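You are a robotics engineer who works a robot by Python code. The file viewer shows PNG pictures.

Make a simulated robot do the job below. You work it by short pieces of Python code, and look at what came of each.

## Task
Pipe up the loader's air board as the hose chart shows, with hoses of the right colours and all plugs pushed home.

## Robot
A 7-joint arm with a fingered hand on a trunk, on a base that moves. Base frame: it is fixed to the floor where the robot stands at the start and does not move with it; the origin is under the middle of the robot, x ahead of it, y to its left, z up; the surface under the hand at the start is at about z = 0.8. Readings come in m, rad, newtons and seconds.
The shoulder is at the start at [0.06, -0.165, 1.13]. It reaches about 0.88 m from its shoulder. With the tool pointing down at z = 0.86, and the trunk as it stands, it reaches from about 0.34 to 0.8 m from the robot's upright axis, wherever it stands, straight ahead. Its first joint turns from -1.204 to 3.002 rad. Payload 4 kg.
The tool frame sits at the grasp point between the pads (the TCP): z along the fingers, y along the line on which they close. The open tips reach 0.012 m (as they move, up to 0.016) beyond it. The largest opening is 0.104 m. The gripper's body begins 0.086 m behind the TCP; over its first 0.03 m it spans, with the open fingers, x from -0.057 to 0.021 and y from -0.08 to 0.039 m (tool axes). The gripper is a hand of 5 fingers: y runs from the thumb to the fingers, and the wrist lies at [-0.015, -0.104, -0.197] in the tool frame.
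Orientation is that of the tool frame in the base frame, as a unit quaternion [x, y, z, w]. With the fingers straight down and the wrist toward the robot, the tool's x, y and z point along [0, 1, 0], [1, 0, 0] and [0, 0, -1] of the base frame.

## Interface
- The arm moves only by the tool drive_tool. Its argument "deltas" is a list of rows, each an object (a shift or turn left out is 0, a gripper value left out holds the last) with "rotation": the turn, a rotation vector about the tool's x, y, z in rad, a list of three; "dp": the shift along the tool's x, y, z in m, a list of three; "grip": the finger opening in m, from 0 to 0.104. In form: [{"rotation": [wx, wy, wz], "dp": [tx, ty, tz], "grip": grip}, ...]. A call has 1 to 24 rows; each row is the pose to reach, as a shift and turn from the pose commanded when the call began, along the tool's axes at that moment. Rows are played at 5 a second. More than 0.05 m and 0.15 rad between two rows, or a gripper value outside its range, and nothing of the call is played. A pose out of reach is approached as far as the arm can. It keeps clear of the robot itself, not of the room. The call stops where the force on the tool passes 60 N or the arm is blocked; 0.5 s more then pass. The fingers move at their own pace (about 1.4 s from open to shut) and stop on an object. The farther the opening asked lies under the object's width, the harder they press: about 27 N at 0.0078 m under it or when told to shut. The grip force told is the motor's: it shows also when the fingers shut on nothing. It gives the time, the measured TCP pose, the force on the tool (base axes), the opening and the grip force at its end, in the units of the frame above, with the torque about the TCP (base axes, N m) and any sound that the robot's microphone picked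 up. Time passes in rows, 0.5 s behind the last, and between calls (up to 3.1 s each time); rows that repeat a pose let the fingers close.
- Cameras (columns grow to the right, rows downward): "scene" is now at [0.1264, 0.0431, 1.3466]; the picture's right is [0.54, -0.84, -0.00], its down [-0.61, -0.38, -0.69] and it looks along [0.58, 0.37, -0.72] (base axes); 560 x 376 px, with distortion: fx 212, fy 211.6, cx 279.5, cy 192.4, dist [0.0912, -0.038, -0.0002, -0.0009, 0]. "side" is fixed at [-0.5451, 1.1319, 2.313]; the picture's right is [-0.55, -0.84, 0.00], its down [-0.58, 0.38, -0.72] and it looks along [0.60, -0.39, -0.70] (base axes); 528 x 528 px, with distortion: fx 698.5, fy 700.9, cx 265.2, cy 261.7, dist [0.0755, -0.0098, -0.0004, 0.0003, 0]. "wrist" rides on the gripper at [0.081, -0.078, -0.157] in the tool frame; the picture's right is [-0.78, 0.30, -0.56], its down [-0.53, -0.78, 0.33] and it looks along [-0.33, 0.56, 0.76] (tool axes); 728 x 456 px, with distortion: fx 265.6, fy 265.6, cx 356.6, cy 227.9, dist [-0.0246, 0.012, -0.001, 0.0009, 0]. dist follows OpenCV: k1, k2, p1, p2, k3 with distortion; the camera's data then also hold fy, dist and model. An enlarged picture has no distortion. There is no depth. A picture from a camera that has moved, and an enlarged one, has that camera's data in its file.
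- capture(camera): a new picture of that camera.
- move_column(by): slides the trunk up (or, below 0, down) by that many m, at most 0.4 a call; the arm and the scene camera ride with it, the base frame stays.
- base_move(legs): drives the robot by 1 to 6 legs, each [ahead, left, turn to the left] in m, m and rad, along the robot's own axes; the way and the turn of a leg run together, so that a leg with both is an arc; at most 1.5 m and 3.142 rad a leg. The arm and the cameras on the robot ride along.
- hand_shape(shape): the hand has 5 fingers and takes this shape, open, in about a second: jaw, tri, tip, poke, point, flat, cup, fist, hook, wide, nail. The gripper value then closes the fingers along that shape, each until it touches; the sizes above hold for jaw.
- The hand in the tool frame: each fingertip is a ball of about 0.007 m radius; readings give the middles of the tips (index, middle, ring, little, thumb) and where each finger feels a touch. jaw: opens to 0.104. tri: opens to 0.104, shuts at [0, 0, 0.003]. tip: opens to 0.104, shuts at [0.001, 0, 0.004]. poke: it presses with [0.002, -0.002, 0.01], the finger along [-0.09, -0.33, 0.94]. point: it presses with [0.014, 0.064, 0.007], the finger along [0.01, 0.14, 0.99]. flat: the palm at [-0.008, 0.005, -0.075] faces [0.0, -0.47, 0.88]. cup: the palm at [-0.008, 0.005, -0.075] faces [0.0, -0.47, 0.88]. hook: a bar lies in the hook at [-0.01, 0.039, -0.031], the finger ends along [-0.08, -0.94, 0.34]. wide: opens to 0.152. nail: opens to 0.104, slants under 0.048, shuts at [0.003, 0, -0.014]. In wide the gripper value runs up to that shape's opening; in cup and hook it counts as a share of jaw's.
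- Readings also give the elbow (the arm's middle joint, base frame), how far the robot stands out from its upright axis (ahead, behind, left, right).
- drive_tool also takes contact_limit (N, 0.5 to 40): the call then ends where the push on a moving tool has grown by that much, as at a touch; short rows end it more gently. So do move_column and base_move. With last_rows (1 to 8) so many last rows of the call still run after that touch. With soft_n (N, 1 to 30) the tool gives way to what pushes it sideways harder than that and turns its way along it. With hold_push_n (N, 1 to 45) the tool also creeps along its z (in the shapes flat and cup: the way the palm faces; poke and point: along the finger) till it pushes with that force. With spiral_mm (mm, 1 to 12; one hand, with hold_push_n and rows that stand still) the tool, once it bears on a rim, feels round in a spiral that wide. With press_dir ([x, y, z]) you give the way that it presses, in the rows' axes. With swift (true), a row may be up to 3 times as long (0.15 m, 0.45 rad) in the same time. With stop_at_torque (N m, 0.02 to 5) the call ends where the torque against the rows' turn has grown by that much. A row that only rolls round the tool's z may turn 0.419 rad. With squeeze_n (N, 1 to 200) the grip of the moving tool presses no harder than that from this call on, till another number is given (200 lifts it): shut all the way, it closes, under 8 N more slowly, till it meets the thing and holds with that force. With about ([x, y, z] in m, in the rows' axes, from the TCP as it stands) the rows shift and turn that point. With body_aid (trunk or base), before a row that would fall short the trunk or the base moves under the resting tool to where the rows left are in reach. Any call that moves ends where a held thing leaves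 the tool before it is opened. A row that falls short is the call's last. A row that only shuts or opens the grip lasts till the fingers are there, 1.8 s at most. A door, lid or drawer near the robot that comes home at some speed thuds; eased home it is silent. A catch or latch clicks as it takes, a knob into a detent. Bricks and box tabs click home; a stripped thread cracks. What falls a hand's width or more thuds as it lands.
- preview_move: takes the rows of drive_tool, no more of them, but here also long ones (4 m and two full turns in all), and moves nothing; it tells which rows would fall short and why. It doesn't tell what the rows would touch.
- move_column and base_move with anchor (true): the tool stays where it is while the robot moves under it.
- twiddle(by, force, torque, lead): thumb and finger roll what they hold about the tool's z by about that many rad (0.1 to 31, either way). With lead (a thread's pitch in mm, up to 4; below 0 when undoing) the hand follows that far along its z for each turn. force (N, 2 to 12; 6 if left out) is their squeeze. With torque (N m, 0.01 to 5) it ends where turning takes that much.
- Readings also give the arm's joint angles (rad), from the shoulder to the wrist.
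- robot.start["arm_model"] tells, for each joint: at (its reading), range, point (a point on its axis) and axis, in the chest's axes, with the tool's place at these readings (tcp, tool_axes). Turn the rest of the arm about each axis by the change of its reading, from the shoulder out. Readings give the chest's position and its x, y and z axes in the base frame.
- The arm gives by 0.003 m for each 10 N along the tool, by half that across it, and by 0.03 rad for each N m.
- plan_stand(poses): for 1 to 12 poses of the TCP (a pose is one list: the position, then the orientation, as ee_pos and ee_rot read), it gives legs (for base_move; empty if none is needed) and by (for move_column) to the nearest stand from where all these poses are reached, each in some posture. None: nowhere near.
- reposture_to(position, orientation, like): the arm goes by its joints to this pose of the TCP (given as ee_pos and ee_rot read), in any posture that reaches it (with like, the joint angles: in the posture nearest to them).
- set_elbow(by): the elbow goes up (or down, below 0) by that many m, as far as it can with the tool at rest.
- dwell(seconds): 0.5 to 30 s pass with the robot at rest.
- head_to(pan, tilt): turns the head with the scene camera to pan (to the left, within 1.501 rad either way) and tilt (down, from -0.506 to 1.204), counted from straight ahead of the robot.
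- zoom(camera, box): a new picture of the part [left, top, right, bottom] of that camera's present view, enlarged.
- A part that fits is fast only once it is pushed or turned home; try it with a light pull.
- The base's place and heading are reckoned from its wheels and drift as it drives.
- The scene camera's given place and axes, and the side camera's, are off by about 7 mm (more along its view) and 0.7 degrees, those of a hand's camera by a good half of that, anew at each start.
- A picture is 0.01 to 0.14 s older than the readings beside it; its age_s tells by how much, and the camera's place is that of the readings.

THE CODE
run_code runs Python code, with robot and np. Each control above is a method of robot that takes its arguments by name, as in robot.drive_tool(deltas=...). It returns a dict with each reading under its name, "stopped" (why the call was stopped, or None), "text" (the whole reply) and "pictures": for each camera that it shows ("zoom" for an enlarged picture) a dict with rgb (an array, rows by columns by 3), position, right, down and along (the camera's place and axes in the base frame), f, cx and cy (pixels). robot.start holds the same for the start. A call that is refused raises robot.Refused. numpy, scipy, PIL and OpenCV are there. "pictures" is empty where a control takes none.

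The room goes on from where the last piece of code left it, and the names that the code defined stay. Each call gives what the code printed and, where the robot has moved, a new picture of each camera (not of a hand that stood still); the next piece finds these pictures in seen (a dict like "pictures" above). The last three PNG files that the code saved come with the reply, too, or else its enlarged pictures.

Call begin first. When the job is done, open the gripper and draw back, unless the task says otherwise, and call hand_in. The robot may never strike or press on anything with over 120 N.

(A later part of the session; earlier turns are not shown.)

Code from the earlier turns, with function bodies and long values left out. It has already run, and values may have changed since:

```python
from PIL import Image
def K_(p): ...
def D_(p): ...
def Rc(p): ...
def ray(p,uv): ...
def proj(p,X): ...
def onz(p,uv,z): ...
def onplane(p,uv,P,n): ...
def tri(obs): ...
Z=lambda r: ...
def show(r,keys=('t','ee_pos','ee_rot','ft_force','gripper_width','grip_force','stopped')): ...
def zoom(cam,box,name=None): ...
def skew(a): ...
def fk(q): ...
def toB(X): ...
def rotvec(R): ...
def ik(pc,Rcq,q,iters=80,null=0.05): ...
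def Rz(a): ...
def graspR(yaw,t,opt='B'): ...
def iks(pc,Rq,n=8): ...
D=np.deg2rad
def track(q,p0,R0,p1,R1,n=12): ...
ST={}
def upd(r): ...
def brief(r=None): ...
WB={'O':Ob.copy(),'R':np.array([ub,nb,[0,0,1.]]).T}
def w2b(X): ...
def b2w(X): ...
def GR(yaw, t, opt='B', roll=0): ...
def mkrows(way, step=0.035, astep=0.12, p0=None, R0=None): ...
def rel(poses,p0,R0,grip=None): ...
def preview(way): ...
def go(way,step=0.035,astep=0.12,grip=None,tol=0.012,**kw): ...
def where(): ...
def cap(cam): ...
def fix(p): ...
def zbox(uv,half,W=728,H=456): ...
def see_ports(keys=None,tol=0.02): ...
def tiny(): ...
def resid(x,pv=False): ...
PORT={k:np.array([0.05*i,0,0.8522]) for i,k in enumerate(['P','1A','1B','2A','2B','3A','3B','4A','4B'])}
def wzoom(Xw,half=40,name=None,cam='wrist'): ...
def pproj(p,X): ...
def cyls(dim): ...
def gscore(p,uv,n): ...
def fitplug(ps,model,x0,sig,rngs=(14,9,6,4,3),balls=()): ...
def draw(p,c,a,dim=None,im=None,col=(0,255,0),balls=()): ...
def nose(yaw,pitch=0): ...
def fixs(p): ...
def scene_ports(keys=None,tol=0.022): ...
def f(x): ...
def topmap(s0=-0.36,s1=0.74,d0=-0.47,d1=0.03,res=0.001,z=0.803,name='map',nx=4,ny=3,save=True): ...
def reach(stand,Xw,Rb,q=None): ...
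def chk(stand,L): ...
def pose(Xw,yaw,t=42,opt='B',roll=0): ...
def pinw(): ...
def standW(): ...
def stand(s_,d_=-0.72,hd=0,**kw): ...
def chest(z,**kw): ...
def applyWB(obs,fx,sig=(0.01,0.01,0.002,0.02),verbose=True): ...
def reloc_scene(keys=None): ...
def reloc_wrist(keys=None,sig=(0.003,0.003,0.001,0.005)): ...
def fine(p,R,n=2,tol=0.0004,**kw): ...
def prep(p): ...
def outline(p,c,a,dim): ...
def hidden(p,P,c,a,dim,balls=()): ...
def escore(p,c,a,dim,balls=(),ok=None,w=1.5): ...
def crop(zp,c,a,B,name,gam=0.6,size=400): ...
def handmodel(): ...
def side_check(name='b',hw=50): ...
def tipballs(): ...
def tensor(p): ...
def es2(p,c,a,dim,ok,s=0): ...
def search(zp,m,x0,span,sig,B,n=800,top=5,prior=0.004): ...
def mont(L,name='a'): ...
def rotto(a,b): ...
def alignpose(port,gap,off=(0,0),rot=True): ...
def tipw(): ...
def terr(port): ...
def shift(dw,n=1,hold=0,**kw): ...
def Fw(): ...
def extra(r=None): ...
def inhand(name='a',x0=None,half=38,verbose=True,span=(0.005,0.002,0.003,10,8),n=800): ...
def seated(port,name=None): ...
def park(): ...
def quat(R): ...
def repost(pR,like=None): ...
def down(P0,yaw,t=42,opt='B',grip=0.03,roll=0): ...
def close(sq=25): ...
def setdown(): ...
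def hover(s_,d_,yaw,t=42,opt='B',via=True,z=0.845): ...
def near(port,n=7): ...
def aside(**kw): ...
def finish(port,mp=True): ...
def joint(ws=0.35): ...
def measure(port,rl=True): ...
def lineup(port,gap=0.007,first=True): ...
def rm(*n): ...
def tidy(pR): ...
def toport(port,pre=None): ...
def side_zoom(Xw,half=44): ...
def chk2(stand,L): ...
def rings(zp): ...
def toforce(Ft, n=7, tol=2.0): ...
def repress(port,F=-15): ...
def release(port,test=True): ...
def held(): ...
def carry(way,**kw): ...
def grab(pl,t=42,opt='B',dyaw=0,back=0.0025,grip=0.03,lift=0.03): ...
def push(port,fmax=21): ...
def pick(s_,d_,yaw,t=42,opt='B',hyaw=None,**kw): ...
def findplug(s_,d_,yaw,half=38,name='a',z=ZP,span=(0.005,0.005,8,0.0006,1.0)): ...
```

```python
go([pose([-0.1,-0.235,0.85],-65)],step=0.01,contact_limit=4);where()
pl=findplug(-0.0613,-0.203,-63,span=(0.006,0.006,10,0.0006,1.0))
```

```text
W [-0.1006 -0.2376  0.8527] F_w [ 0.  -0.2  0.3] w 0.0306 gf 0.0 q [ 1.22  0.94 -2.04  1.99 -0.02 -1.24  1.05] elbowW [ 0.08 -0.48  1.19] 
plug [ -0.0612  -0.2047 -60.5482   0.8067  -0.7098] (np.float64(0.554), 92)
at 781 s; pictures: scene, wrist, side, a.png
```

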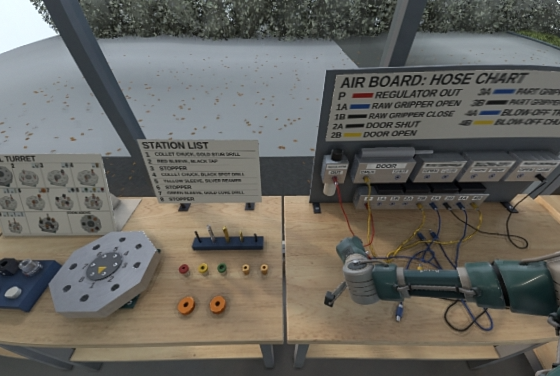

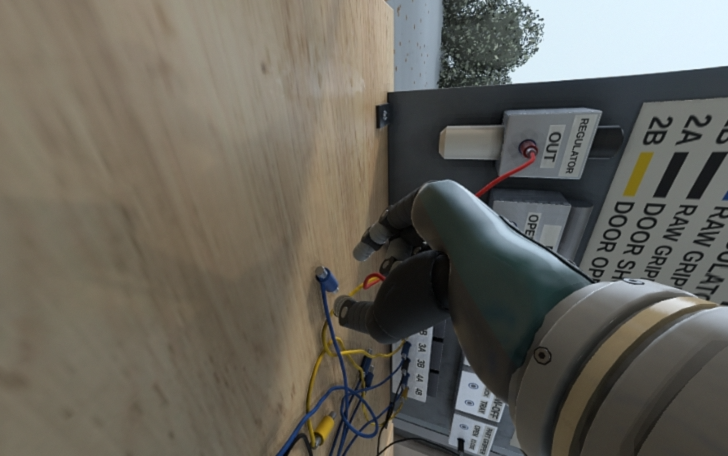

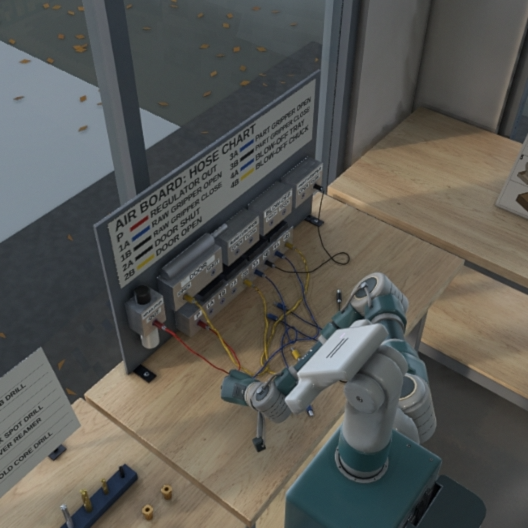

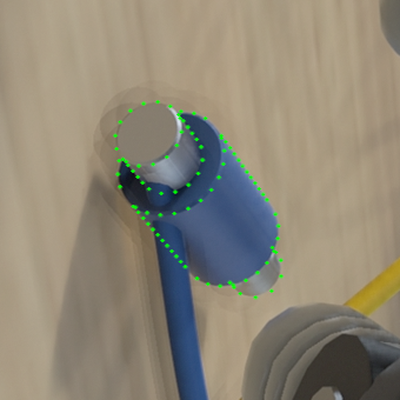

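```python
n=np.array([-np.sin(D(pl[2])),np.cos(D(pl[2]))]);P0=pl[:2]-0.0025*n
go([pose([*(P0-0.03*n),0.828],pl[2]),pose([*P0,0.822],pl[2])],step=0.008,grip=0.032,contact_limit=4);where()
if grab(pl,grip=0.032,lift=0.012):
    go([pose([-0.09,-0.26,0.83],-55),pose([-0.06,-0.33,0.86],-45),pose([0.0,-0.34,0.94],-35)],step=0.01,contact_limit=4);where()
    inhand('g',span=(0.005,0.003,0.003,10,10))
```

```text
W [-0.0652 -0.2049  0.8258] F_w [-0.4 -0.7 -0.3] w 0.0317 gf 0.0 q [ 1.2   0.98 -2.04  1.83 -0.08 -1.    1.03] elbowW [ 0.08 -0.49  1.19] 
down [-0.2  0.8  2. ] [ 0.6  0.2 -0.3] True
closed 0.0065 25.1 [ 0.1 -0.2  1.1]
W [-0.0667 -0.2062  0.8244] F_w [ 1.  -0.2 -0.8] w 0.0061 gf 25.1 q [ 1.2   0.98 -2.05  1.82 -0.11 -0.99  1.05] elbowW [ 0.09 -0.49  1.19] 
W [-0.0023 -0.3409  0.9433] F_w [-0.6  0.1 -0.1] w 0.0061 gf 24.9 q [ 1.19  1.76 -1.92  2.26 -0.18 -0.33  0.54] elbowW [ 0.15 -0.72  1.29] 
inhand along,left,up [ 4.3  1.3 -1.1] pitch,yaw [ 3.4 -2.4] (np.float64(0.604), 63)
at 803 s; pictures: scene, wrist, side, g.png
```

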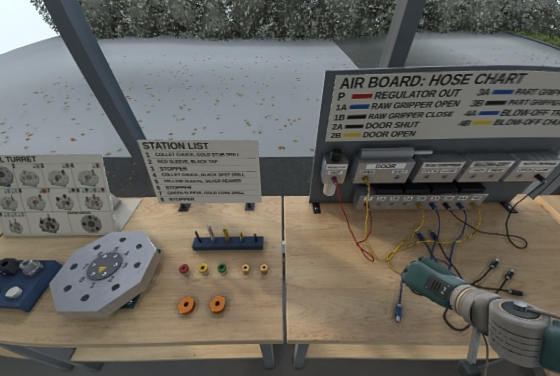

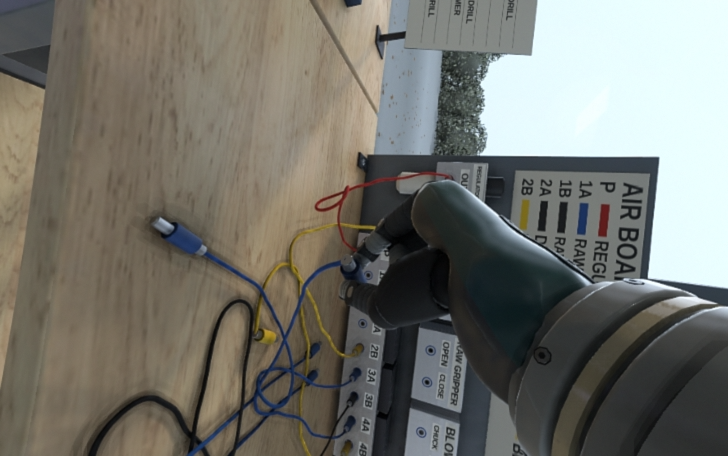

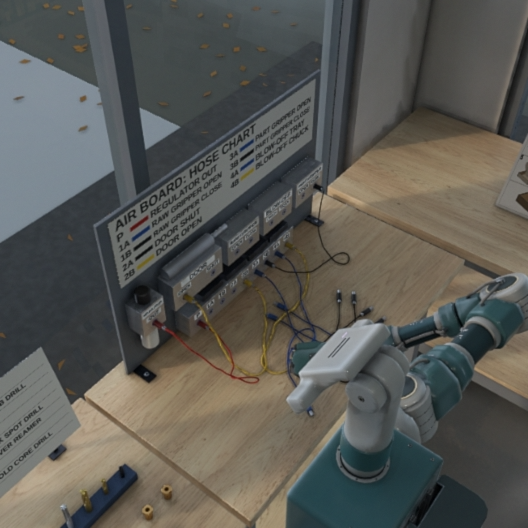

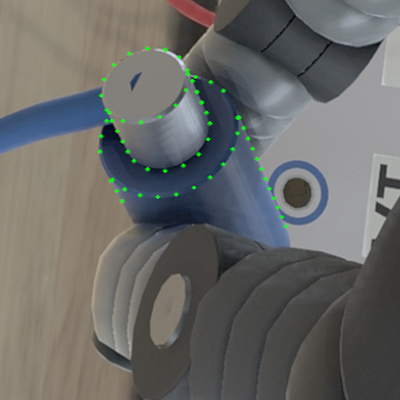

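```python
if carry([pose([-0.08,-0.3,1.0],-25)]):
    stand(0.15,-0.72);where();chest(1.25)
    port='BT';print(toport(port))
    topmap(s0=-0.15,s1=0.6,nx=3)
```

```text
W [-0.0803 -0.3038  1.0004] F_w [-0.  -0.1  0. ] w 0.0061 gf 25.1 q [ 1.01  1.65 -1.49  2.36  0.46 -0.43 -0.02] elbowW [ 0.16 -0.68  1.28] 
stand [ 0.145 -0.723 -0.456  1.272] 
W [ 0.4164 -0.2889  1.0018] F_w [-0.2  0.3 -0.5] w 0.0061 gf 25.3 q [ 1.02  1.65 -1.49  2.36  0.46 -0.43 -0.02] elbowW [ 0.65 -0.67  1.28] 
W [ 0.3863 -0.1232  1.018 ] F_w [ 0.7 -0.6  0.2] w 0.0061 gf 25.1 q [ 1.15  1.2  -1.25  1.72  1.88 -0.67 -1.58] elbowW [ 0.62 -0.54  1.2 ] 
reloc n=7 [-6.8  2.2  0.8  3.3] rms 0.17 z0 0.2
W [ 0.3841 -0.0621  0.999 ] F_w [ 0.6 -1.2  0.2] w 0.0061 gf 24.4 q [ 1.16  1.   -1.25  1.45  1.91 -0.71 -1.7 ] elbowW [ 0.59 -0.49  1.18] 
reloc n=2 [ 0.3 -1.6 -0.7  0.3] rms 0.10 z0 -0.5
inhand along,left,up [ 2.2 -0.5 -0.6] pitch,yaw [ 3.  -1.7] (np.float64(0.555), 62)
reloc n=2 [-0.7  1.1  0.2  0.2] rms 0.15 z0 -0.3
joint [1.5 0.3 0.2] [ 2.5 -1.3] [-0.  -0.3] w 0.56 s 0.49 (34.5, -2.25)
  err [ -0.9 -10.7   0.7] [-0.6 -0.4]
lined BT [ 0.2 -5.8 -0.6] [-0.6 -0.3] [-0.4  0.1  0.4]
True
at 818 s; pictures: scene, wrist, side, l.png, map.png
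```

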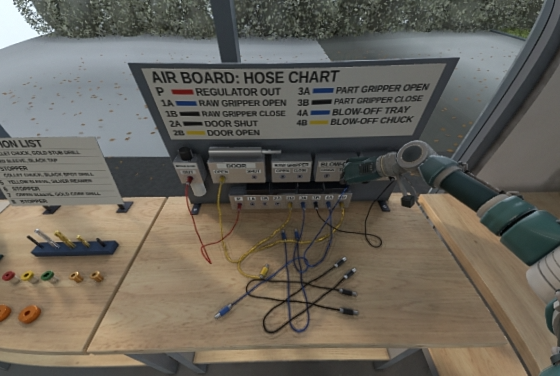

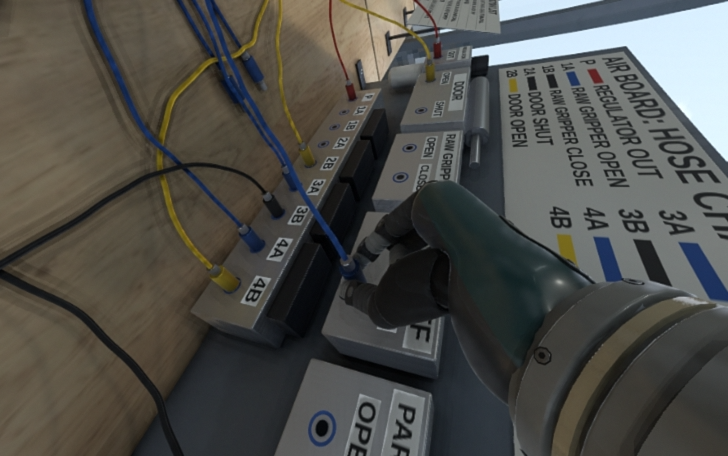

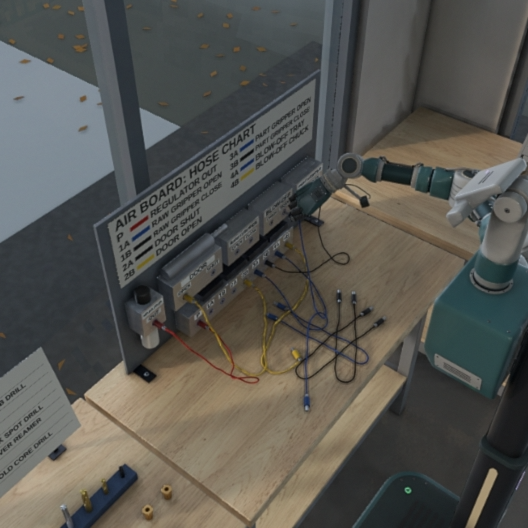

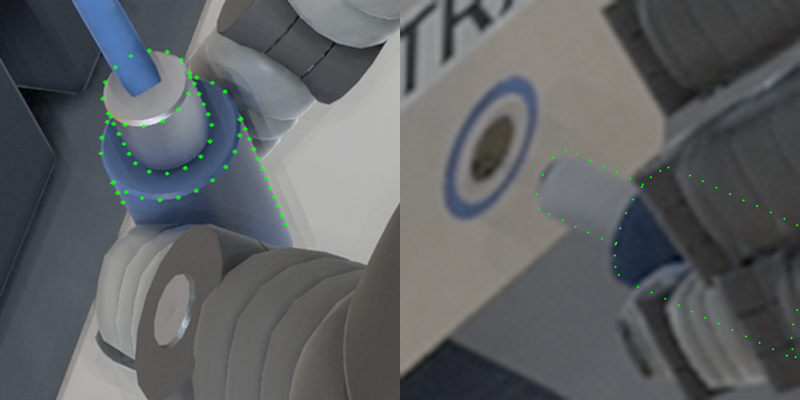

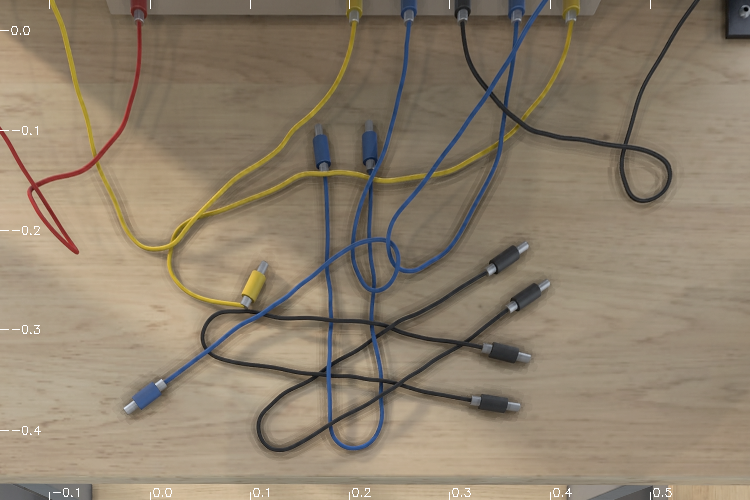

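```python
a=wzoom([0.24,-0.22,0.81],31,None,cam='scene');b=wzoom([0.24,-0.22,0.81],44,None,cam='side')
Image.fromarray(a['rgb'][40:340,130:430]).resize((600,600),Image.LANCZOS).save('a.png');Image.fromarray(b['rgb']).save('b.png')
```

```text
at 818 s; pictures: a.png, b.png
```

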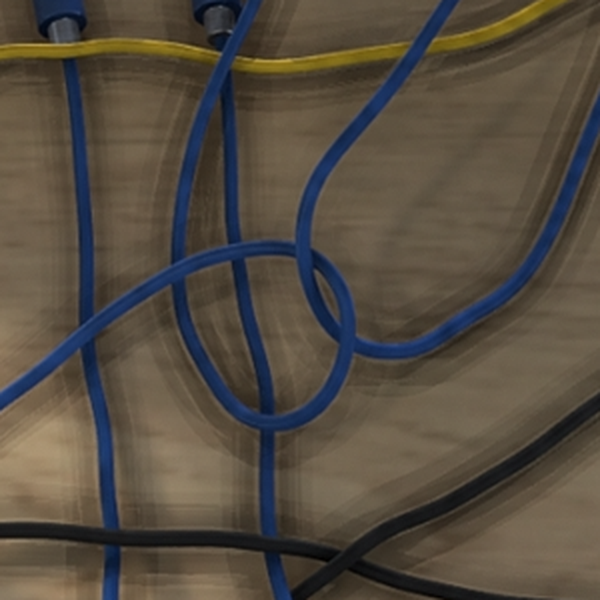

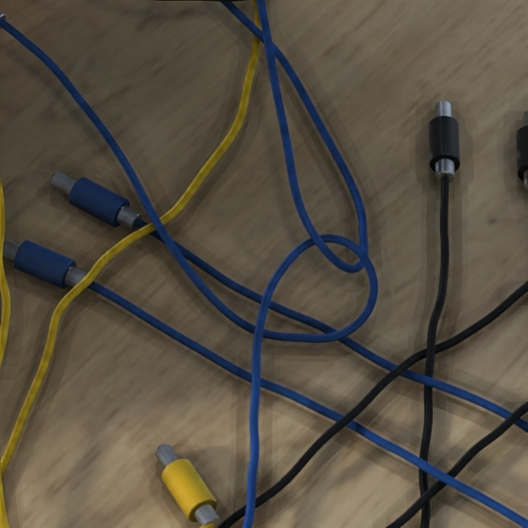

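```python
finish(port)
```

```text
[0.6 7.3 0.2] [-1.8 -3.7 -0.7]  
   [-0.4  9.3  0.5] [-2.  -9.6 -0.4]  
   [ 0.3 12.4 -0. ] [ -1.5 -13.8  -0.2]  
   [-1.7 14.7  0.2] [ -1.9 -12.   -0.5] snap 
  press [-2.1 14.9  0.1] [  0.2 -14.7   0. ]
W [ 0.3846 -0.0717  1.0495] F_w [-0.2 -0.8 -0.1] w 0.0294 gf 0.1 q [ 1.27  1.03 -1.25  1.47  1.94 -0.85 -1.63] elbowW [ 0.6  -0.49  1.2 ] 
reloc n=3 [ 0.9 -0.5  0.4  0.1] rms 0.08 z0 0.1
seated BT [0.2 1.3 0.6] [-3.3  4.4] (np.float64(0.511), 94)
W [ 0.5788 -0.2706  1.0716] F_w [ 0.7  0.4 -0.1] w 0.0294 gf 0.1 q [ 1.3   1.79 -1.41  2.22  0.86 -0.72 -0.09] elbowW [ 0.64 -0.73  1.27]
at 838 s; pictures: scene, wrist, side, a.png, map.png
```

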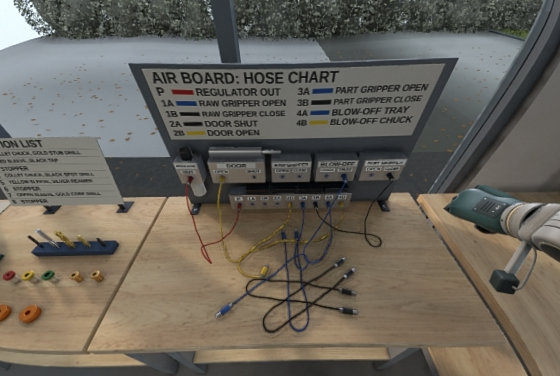

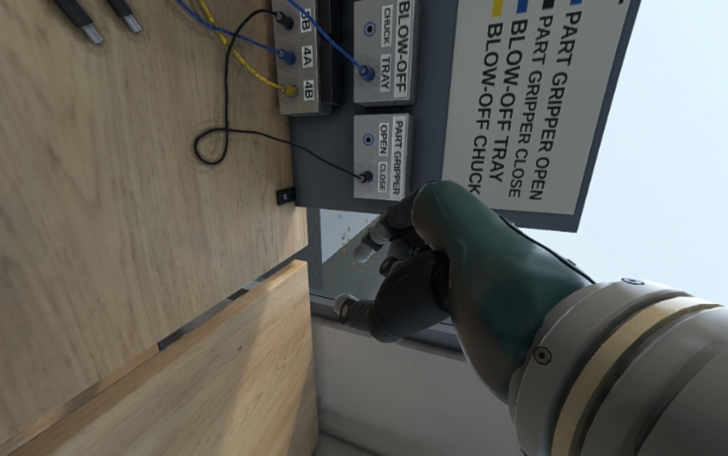

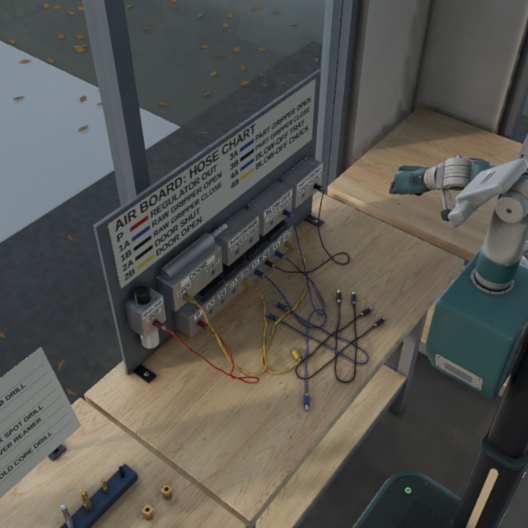

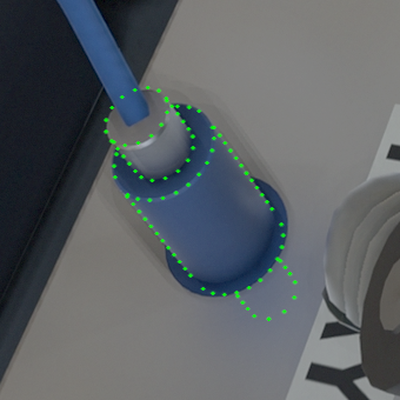

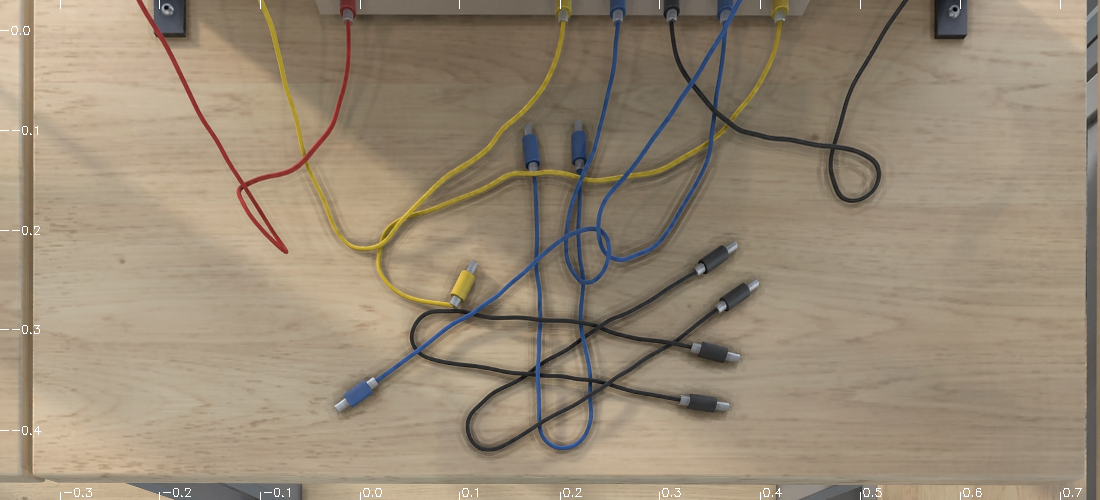

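```python
go([pose([0.4,-0.27,1.06],-40,20)]);chest(1.28);stand(-0.1,-0.76)
go([pose([0.1,-0.27,1.05],-40,30)]);reloc_wrist(sig=(0.01,0.01,0.001,0.01))
if pick(-0.002,-0.367,127,t=5,opt='A',back=0):
    if carry([pose([0.03,-0.35,0.92],145,5,'A'),pose([0.1,-0.33,0.98],170,5,'A')]):
        stand(0.3,-0.76);where()
        if carry([pose([0.5,-0.32,0.9],205,5,'A'),pose([0.5,-0.32,0.83],222,5,'A')]):
            setdown();ST['opt']='B';ST['tilt']=42
            go([pose([0.55,-0.3,0.98],0,5)]);rm('f','g');stand(0.12,-0.72);aside()
```

```text
stand [-0.101 -0.76  -0.97   1.276] 
reloc n=4 [ 0.4  0.1 -0.6  3.9] rms 0.11 z0 -0.6
W [-0.002  -0.3669  0.8475] F_w [ 0.4  0.5 -0.9] w 0.03 gf 0.2 q [ 0.76  1.06 -1.46  2.12  0.57 -0.69  0.7 ] elbowW [ 0.35 -0.58  1.15] 
plug [  0.0006  -0.365  125.592    0.8067   0.0627] (np.float64(0.528), 77)
down [-0.8  0.8  2. ] [ 1.1 -0.3  1.5] True
closed 0.008 24.7 [-0.   0.3  1.1]
W [-0.0001 -0.3643  0.8432] F_w [ 0.2 -0.6 -1.3] w 0.0074 gf 25.4 q [ 0.76  1.05 -1.46  2.11  0.54 -0.7   0.73] elbowW [ 0.35 -0.58  1.14] 
inhand along,left,up [-0.4 -0.2 -4.2] pitch,yaw [2.5 4.3] (np.float64(0.477), 77)
W [ 0.1003 -0.329   0.9834] F_w [-0.  -0.3 -0.5] w 0.0074 gf 25.4 q [ 1.22  1.23 -1.44  1.88  1.96 -1.03 -0.94] elbowW [ 0.38 -0.59  1.24] 
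stand [ 0.299 -0.759 -1.024  1.279] 
W [ 0.5029 -0.3253  0.9832] F_w [1.2 0.6 0. ] w 0.0075 gf 25.4 q [ 1.21  1.23 -1.44  1.87  1.96 -1.03 -0.94] elbowW [ 0.78 -0.58  1.23] 
W [ 0.5    -0.3217  0.8318] F_w [ 0.5 -0.2 -0.5] w 0.0075 gf 24.1 q [ 1.06  0.8  -1.53  1.35  1.92 -1.41 -1.88] elbowW [ 0.7  -0.49  1.16] 
set [ 0.4995 -0.3197  0.8083] True
stand [ 0.119 -0.721 -0.967  1.278] 
W [ 0.548  -0.2715  1.0711] F_w [ 0.2 -0.2 -0.2] w 0.0274 gf 0.1 q [ 1.24  1.78 -1.46  2.23  0.71 -0.65  0.04] elbowW [ 0.62 -0.72  1.3 ]
at 881 s; pictures: scene, wrist, side, map.png
```

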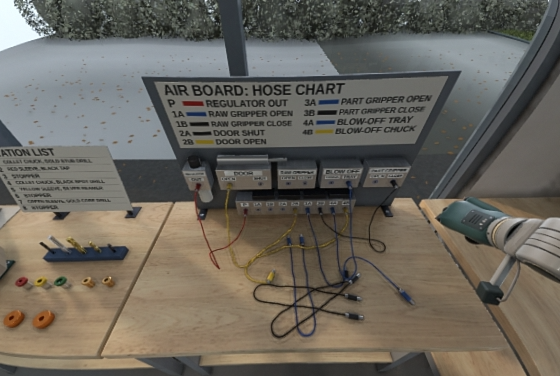

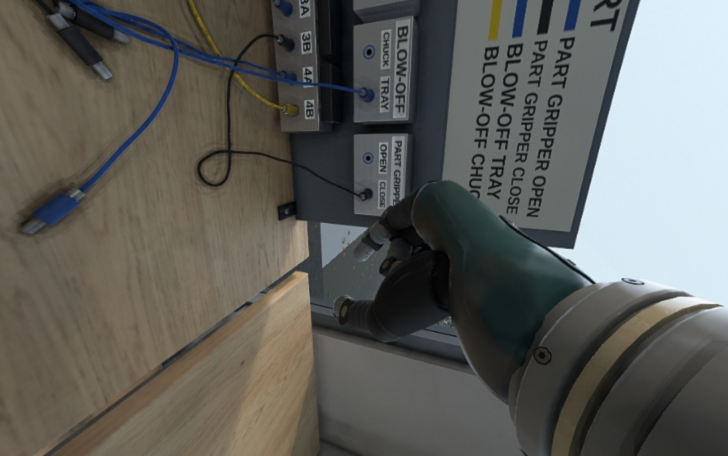

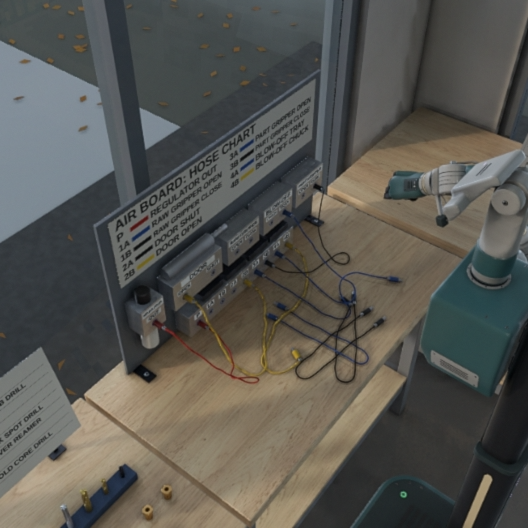

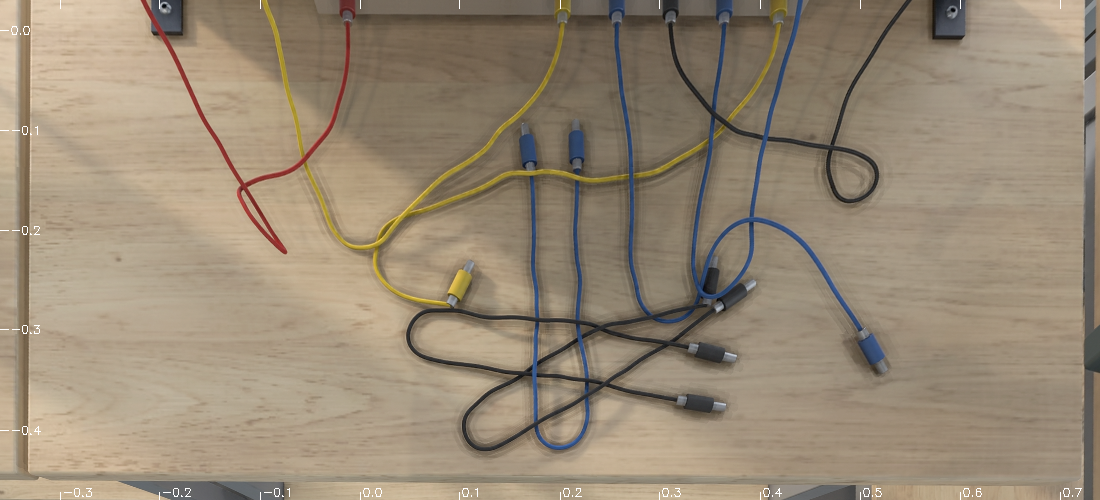

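```python
go([pose([0.5,-0.25,1.05],-50)]);reloc_wrist(sig=(0.01,0.01,0.001,0.01))
go([pose([0.52,-0.32,1.0],-110)]);where()
if pick(0.512,-0.324,-150):
    if carry([pose([0.54,-0.3,0.93],-120),pose([0.5,-0.22,1.02],-60)]):
        stand(0.24,-0.71);chest(1.25);port='PO';ok=toport(port);print(ok)
```

```text
reloc n=3 [-2.6 -1.3 -0.2 -0.7] rms 0.05 z0 -0.8
W [ 0.5151 -0.3162  1.0018] F_w [ 0.1 -0.5 -0.1] w 0.0274 gf 0.1 q [ 1.1   1.3  -1.5   2.26  0.4  -1.81  1.05] elbowW [ 0.61 -0.57  1.23] 
W [ 0.5107 -0.3198  0.8461] F_w [ 0.9  0.4 -0.4] w 0.0274 gf 0.1 q [ 1.14  0.9  -1.82  1.63  0.78 -1.86  1.7 ] elbowW [ 0.54 -0.47  1.18] 
plug [   0.5157   -0.3286 -151.3623    0.8076   -1.3918] (np.float64(0.319), 94)
plug [   0.5156   -0.3286 -151.6278    0.8076   -1.2597] (np.float64(0.321), 94)
plug [   0.5157   -0.3287 -151.6608    0.8076   -1.2022] (np.float64(0.322), 94)
fit doubtful
at 891 s; pictures: scene, wrist, side, f.png
```

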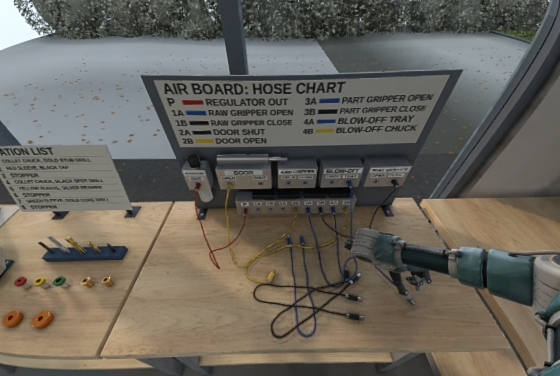

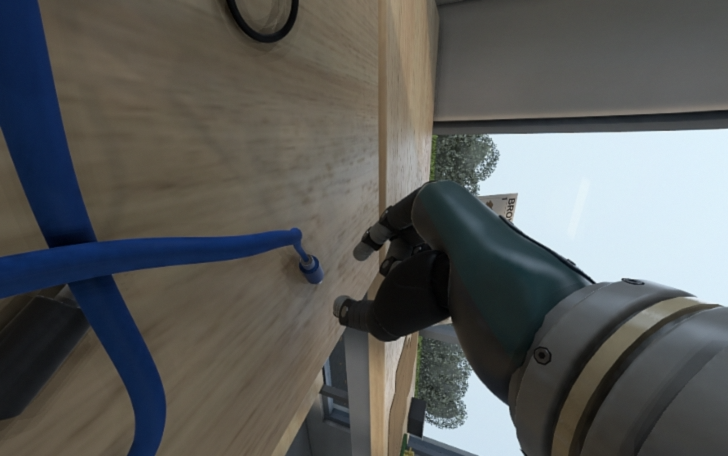

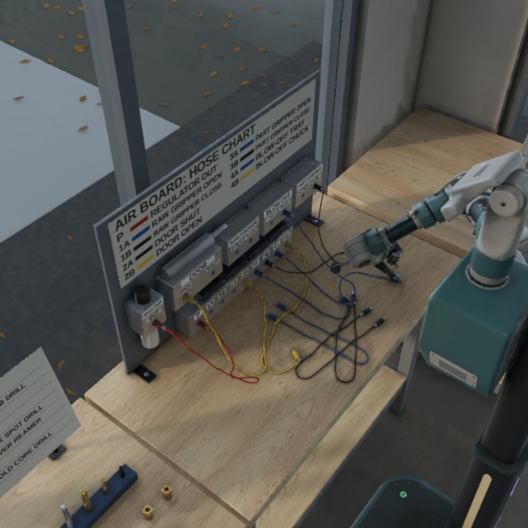

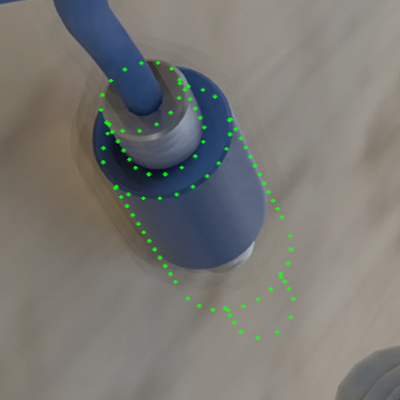

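```python
pl=findplug(0.514,-0.326,-150,span=(0.006,0.006,8,0.003,16),z=0.809,name='f')
if ST['q_']>0.45 and grab(pl): inhand('g',span=(0.005,0.003,0.003,14,8))
```

```text
plug [   0.5095   -0.3208 -141.6814    0.8098  -12.9835] (np.float64(0.654), 88)
down [0.1 0.8 2.4] [ 0.2 -0.2  0.4] True
closed 0.0089 16.5 [ 0.2 -0.1  1.9]
W [ 0.5054 -0.3174  0.8427] F_w [-0.2  0.2 -0.6] w 0.0089 gf 11.1 q [ 1.12  0.9  -1.84  1.69  0.69 -1.83  1.65] elbowW [ 0.55 -0.47  1.17] 
inhand along,left,up [1.6 0.8 0.2] pitch,yaw [-12.5   1.7] (np.float64(0.609), 71)
at 899 s; pictures: scene, wrist, side, f.png, g.png
```

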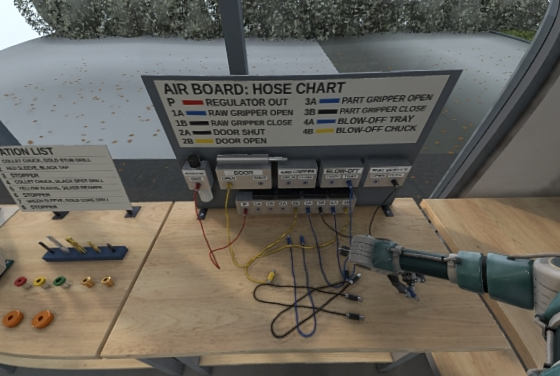

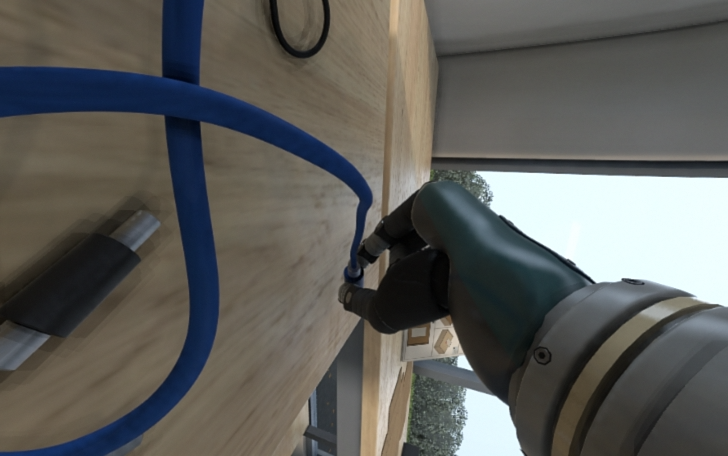

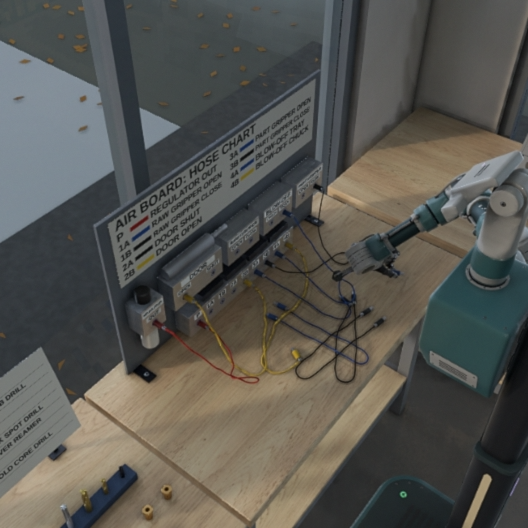

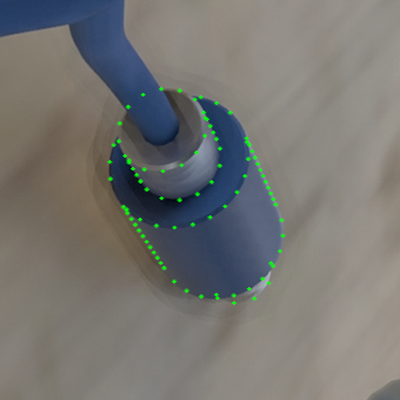

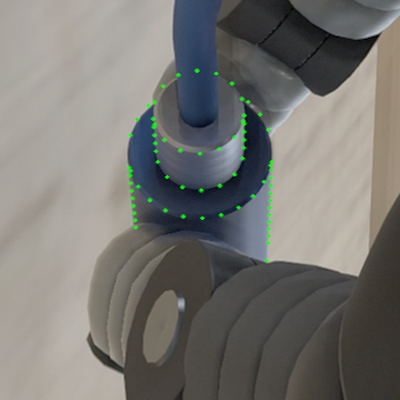

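```python
def toport(port,pre=None):
    X=PORT[port];t=42-round(ST['ih'][3]) if abs(ST['ih'][3])>4 else 42
    if not carry((pre or [])+[pose([X[0],-0.12,X[2]+0.03],0,t)]): return False
    reloc_wrist(sig=(0.01,0.01,0.001,0.01))
    if not carry([pose([X[0],-0.06,X[2]+0.003],0,t)]): return False
    rm('f','g');return lineup(port)
if carry([pose([0.54,-0.3,0.94],-120),pose([0.5,-0.22,1.02],-60)]):
    stand(0.24,-0.71);chest(1.25);port='PO';ok=toport(port);print(ok)
```

```text
W [ 0.4995 -0.2223  1.0227] F_w [-0.3  0.1 -0.1] w 0.0089 gf 11.2 q [ 1.47  1.49 -1.82  2.19  0.38 -0.88  0.42] elbowW [ 0.62 -0.62  1.27] 
stand [ 0.236 -0.711 -0.81   1.28 ] 
W [ 0.4805 -0.1214  1.023 ] F_w [-0.4 -0.4 -1. ] w 0.0089 gf 11.1 q [ 1.55  1.3  -1.84  1.86  2.12 -0.26 -1.88] elbowW [ 0.73 -0.54  1.25] 
reloc n=8 [-2.7  0.6  0.7 -0.9] rms 0.15 z0 -0.1
W [ 0.4776 -0.0639  0.9953] F_w [ 0.7 -0.4 -0.3] w 0.0089 gf 11.6 q [ 1.38  1.12 -1.7   1.61  2.32 -0.3  -2.11] elbowW [ 0.71 -0.49  1.22] 
reloc n=2 [1.  2.3 0.7 0. ] rms 0.05 z0 0.6
inhand along,left,up [ 6.5 -1.8  1.7] pitch,yaw [-11.    0.3] (np.float64(0.606), 58)
reloc: too few 1
joint [4.5 0.3 2.3] [-10.3  -1.9] [0.4 0.5] w 0.59 s 0.53 (44.25, -0.5)
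  err [  1.1 -10.4   1.6] [2.1 1. ]
lined PO [ 1.1 -5.1 -0.9] [2.1 1. ] [-0.4 -0.2  0.4]
True
at 916 s; pictures: scene, wrist, side, l.png
```

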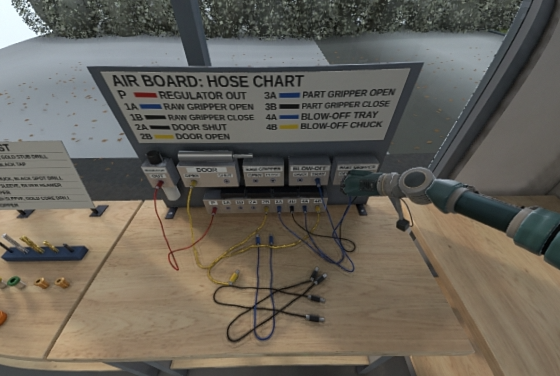

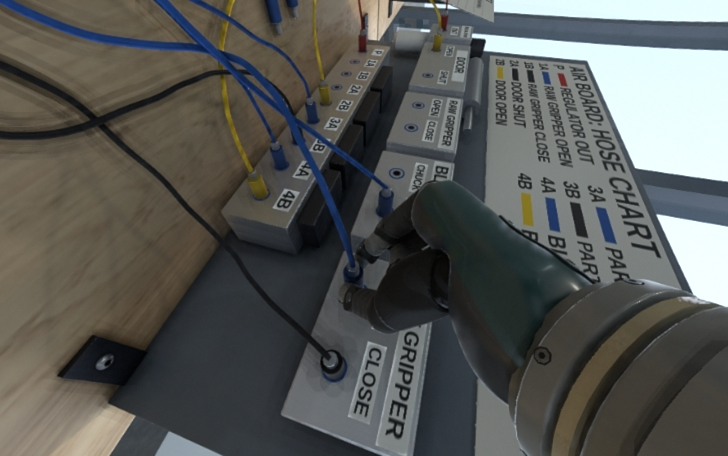

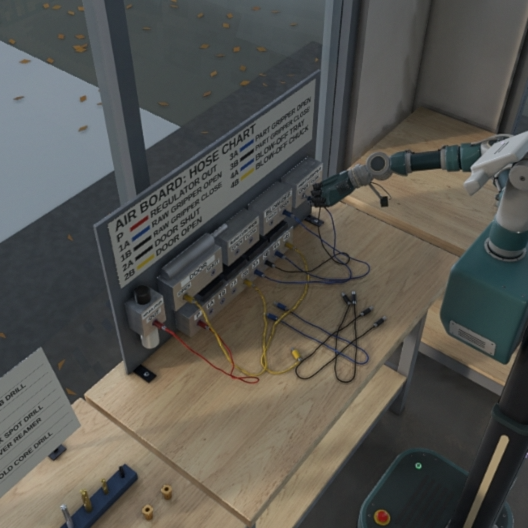

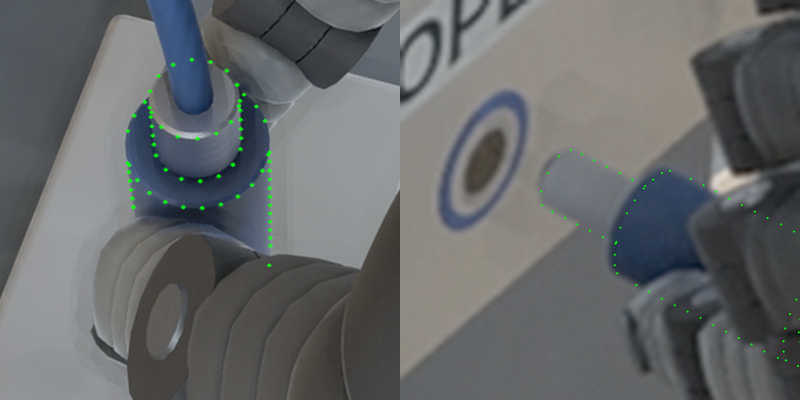

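```python
if finish(port,mp=False):
    go([pose([0.47,-0.2,1.1],-10)]);stand(-0.02,-0.72);aside()
```

```text
blocked at the mouth [ 0.5 -1.7  0.1] [-0.4 -3.2  0.8]
inhand along,left,up [ 4.7 -1.2  0. ] pitch,yaw [-11.5  -1.6] (np.float64(0.603), 56)
(array([ 1.4, -1.1, -3.3]), array([ 2. , -0.6]))
at 918 s; pictures: scene, wrist, side, a.png
```

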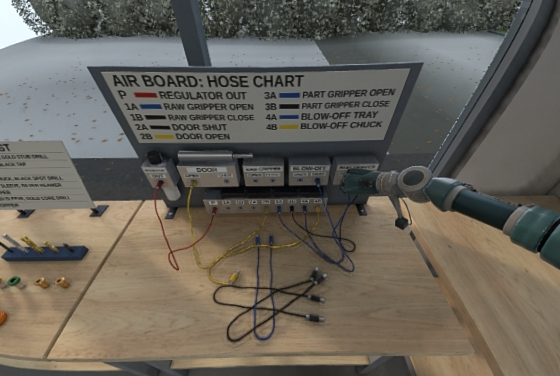

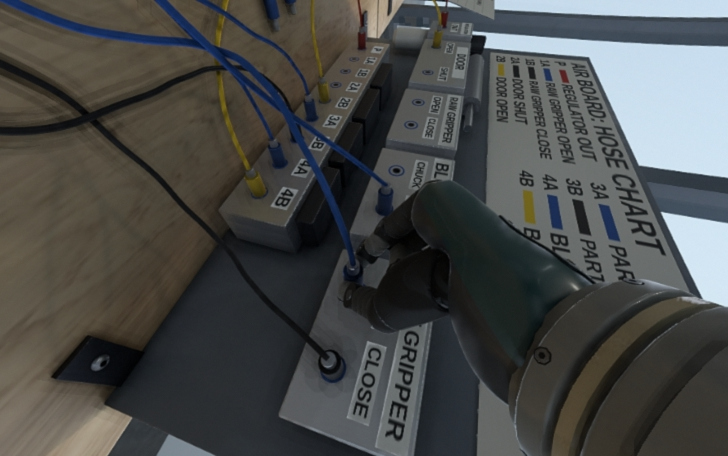

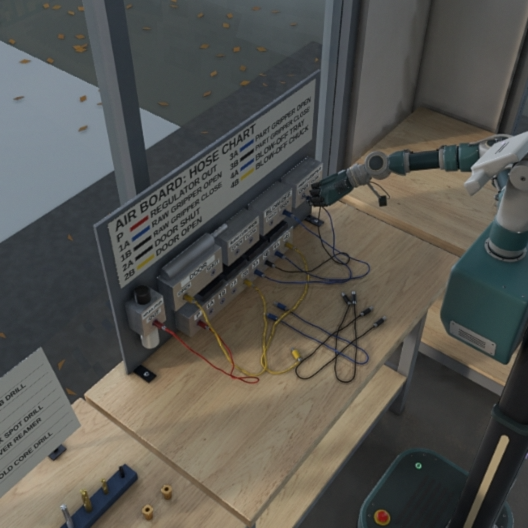

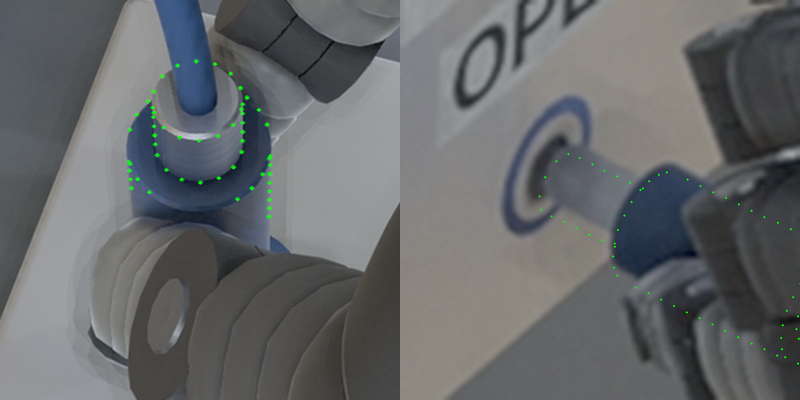

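```python
DONE={'P','REG','2B','DO','4B','4A','3A','3B','PC','BT'}
def near(port,n=7):
    return sorted([k for k in PORT if k not in DONE and k!=port],key=lambda k:np.linalg.norm(PORT[k]-PORT[port]))[:n]
shift([0,-0.006,0],n=3)
for i in range(2): measure(port)
mont([ST['img'],side_check(None)])
o=see_ports(near(port),tol=0.012)
for k,zp,cen,e,a in o:
    X=b2w(onplane(fix(zp),cen,WB['O'],WB['R'][:,1]));print(k,((X-PORT[k])*1000).round(1))
```

```text
reloc n=7 [ 0.3 -1.3 -1.8 -0.5] rms 0.18 z0 -1.2
joint [ 4.6 -3.   0.1] [-11.3  -0.6] [ 0.1 -0.1] w 0.61 s 0.46 (41.5, -4.0)
  err [ 1.9 -3.6 -1.7] [ 0.8 -0.2]
reloc n=7 [ 0.2 -0.1  0.  -0.4] rms 0.16 z0 -1.2
joint [ 4.2 -3.1  0.1] [-11.3  -0.5] [0.2 0.1] w 0.60 s 0.48 (40.75, -4.0)
  err [ 1.8 -3.7 -1.6] [ 0.7 -0.2]
BC [-0.2  0.   0.2]
RC [-0.1 -0.   0.1]
RO [ 0.  -0.   0.1]
2A [-0.  -0.  -0.1]
1B [ 0.1 -0.  -0.1]
DS [ 0.3  0.  -0.1]
1A [ 0.1 -0.  -0.1]
at 919 s; pictures: scene, wrist, side, a.png
```

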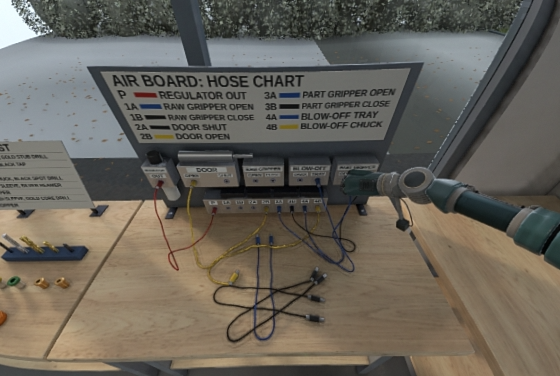

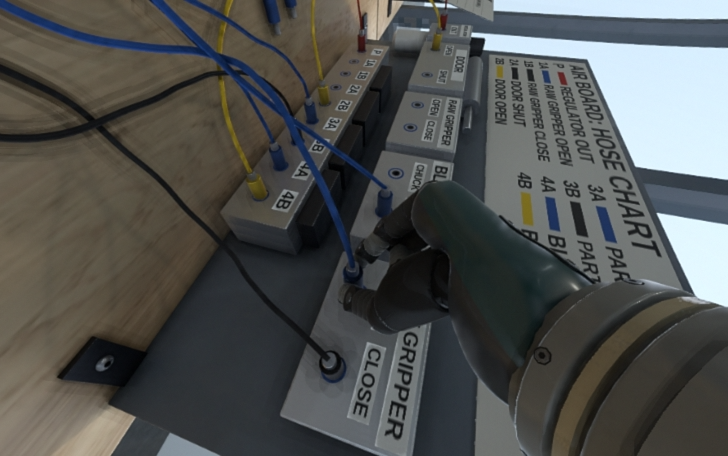

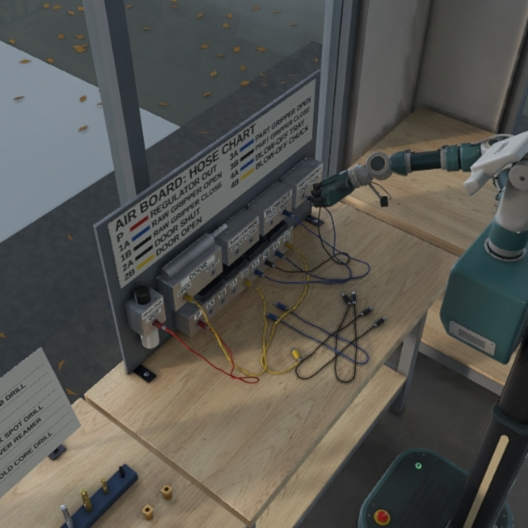

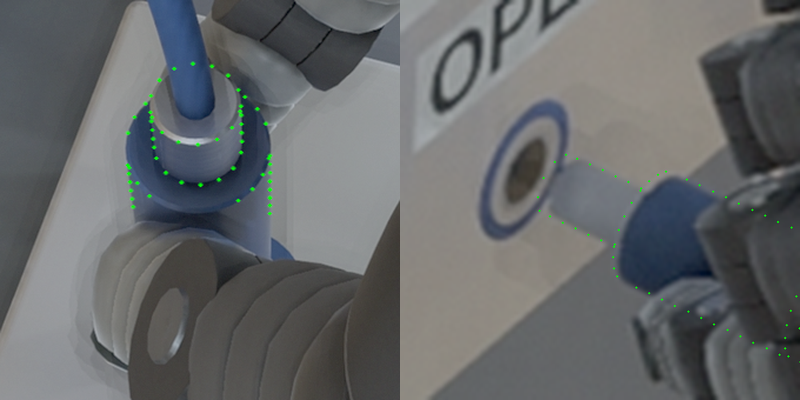

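```python
def lineup(port,gap=0.007,first=True):
    if first:
        reloc_wrist(near(port,9),sig=(0.004,0.004,0.002,0.004));inhand(None,x0=ST['ih']*[1,0,1,1,1],span=(0.005,0.003,0.003,8,8))
        go([alignpose(port,gap+0.002)],step=0.008,astep=0.05,contact_limit=6)
        measure(port)
    for i in range(5):
        e,a=terr(port)
        if np.abs(a).max()>3.5: go([alignpose(port,gap)],step=0.008,astep=0.05,contact_limit=6)
        elif np.hypot(e[0],e[2])<1.0 and e[1]>-7.5: break
        else: shift([-0.75*e[0]/1000,max(0,-0.0045-e[1]/1000)*0.7,-0.75*e[2]/1000],contact_limit=5)
        measure(port)
    e,a=terr(port);print('lined',port,e,a,Fw());mont([ST['img'],side_check(None)],'l')
    return np.hypot(e[0],e[2])<1.5 and np.abs(a).max()<5
if lineup(port,first=False) and finish(port,mp=False):
    DONE.add(port);go([pose([0.47,-0.2,1.1],-10)]);stand(-0.02,-0.72);aside()
```

```text
reloc n=7 [-0.5  0.   0.7 -0.7] rms 0.20 z0 -0.5
joint [ 2.4 -1.2  1.6] [-11.1  -0.6] [0.3 0.3] w 0.58 s 0.46 (41.0, -3.75)
  err [ 1.4 -4.5  0. ] [ 0.8 -0.1]
reloc n=7 [-0.9 -0.6  0.9  0.2] rms 0.16 z0 0.4
joint [ 4.1 -1.7  0.1] [-10.9  -1.7] [0.3 0.3] w 0.59 s 0.44 (41.0, -3.5)
  err [ 1.5 -4.2 -0. ] [1.9 0.1]
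reloc n=7 [ 1.   2.7  0.1 -0.1] rms 0.14 z0 0.5
joint [ 5.9 -3.2  0.9] [-11.   -1.3] [0.3 0.2] w 0.60 s 0.47 (44.0, -0.5)
  err [-0.1 -4.6 -0.4] [1.5 0. ]
lined PO [-0.1 -4.6 -0.4] [1.5 0. ] [0.2 0.6 0.7]
   [ 0.8  6.3 -1.3] [ 0.1 -3.5 -0. ]  
   [ 1.2  9.  -0.5] [ 0.6 -9.8  0.1]  
   [ 0.1  9.6 -1.6] [  1.2 -13.2   1. ]  
   [ 0.4 11.6 -1.2] [  0.8 -16.5   0.6]  
   [ 0.4 14.  -0.6] [  1.7 -14.9   0.9] snap 
  press [ 0.4 14.  -0.6] [  1.7 -14.9   0.9]
W [ 0.4761 -0.0755  1.0468] F_w [-0.4 -0.1  0. ] w 0.029 gf 0.0 q [ 1.51  1.17 -1.73  1.7   2.12 -0.36 -1.83] elbowW [ 0.71 -0.51  1.25] 
reloc n=7 [-0.8 -2.4  0.  -0.4] rms 0.10 z0 0.6
seated PO [-0.2 -1.   0.3] [ 0.5 -0.5] (np.float64(0.599), 88)
stand [-0.014 -0.718 -0.365  1.261] 
W [ 0.4162 -0.2744  1.0715] F_w [0.6 0.5 0.3] w 0.0288 gf 0.1 q [ 1.75  1.84 -1.81  2.25  0.89 -0.78 -0.2 ] elbowW [ 0.48 -0.73  1.24]
at 945 s; pictures: scene, wrist, side, l.png, a.png, map.png
```

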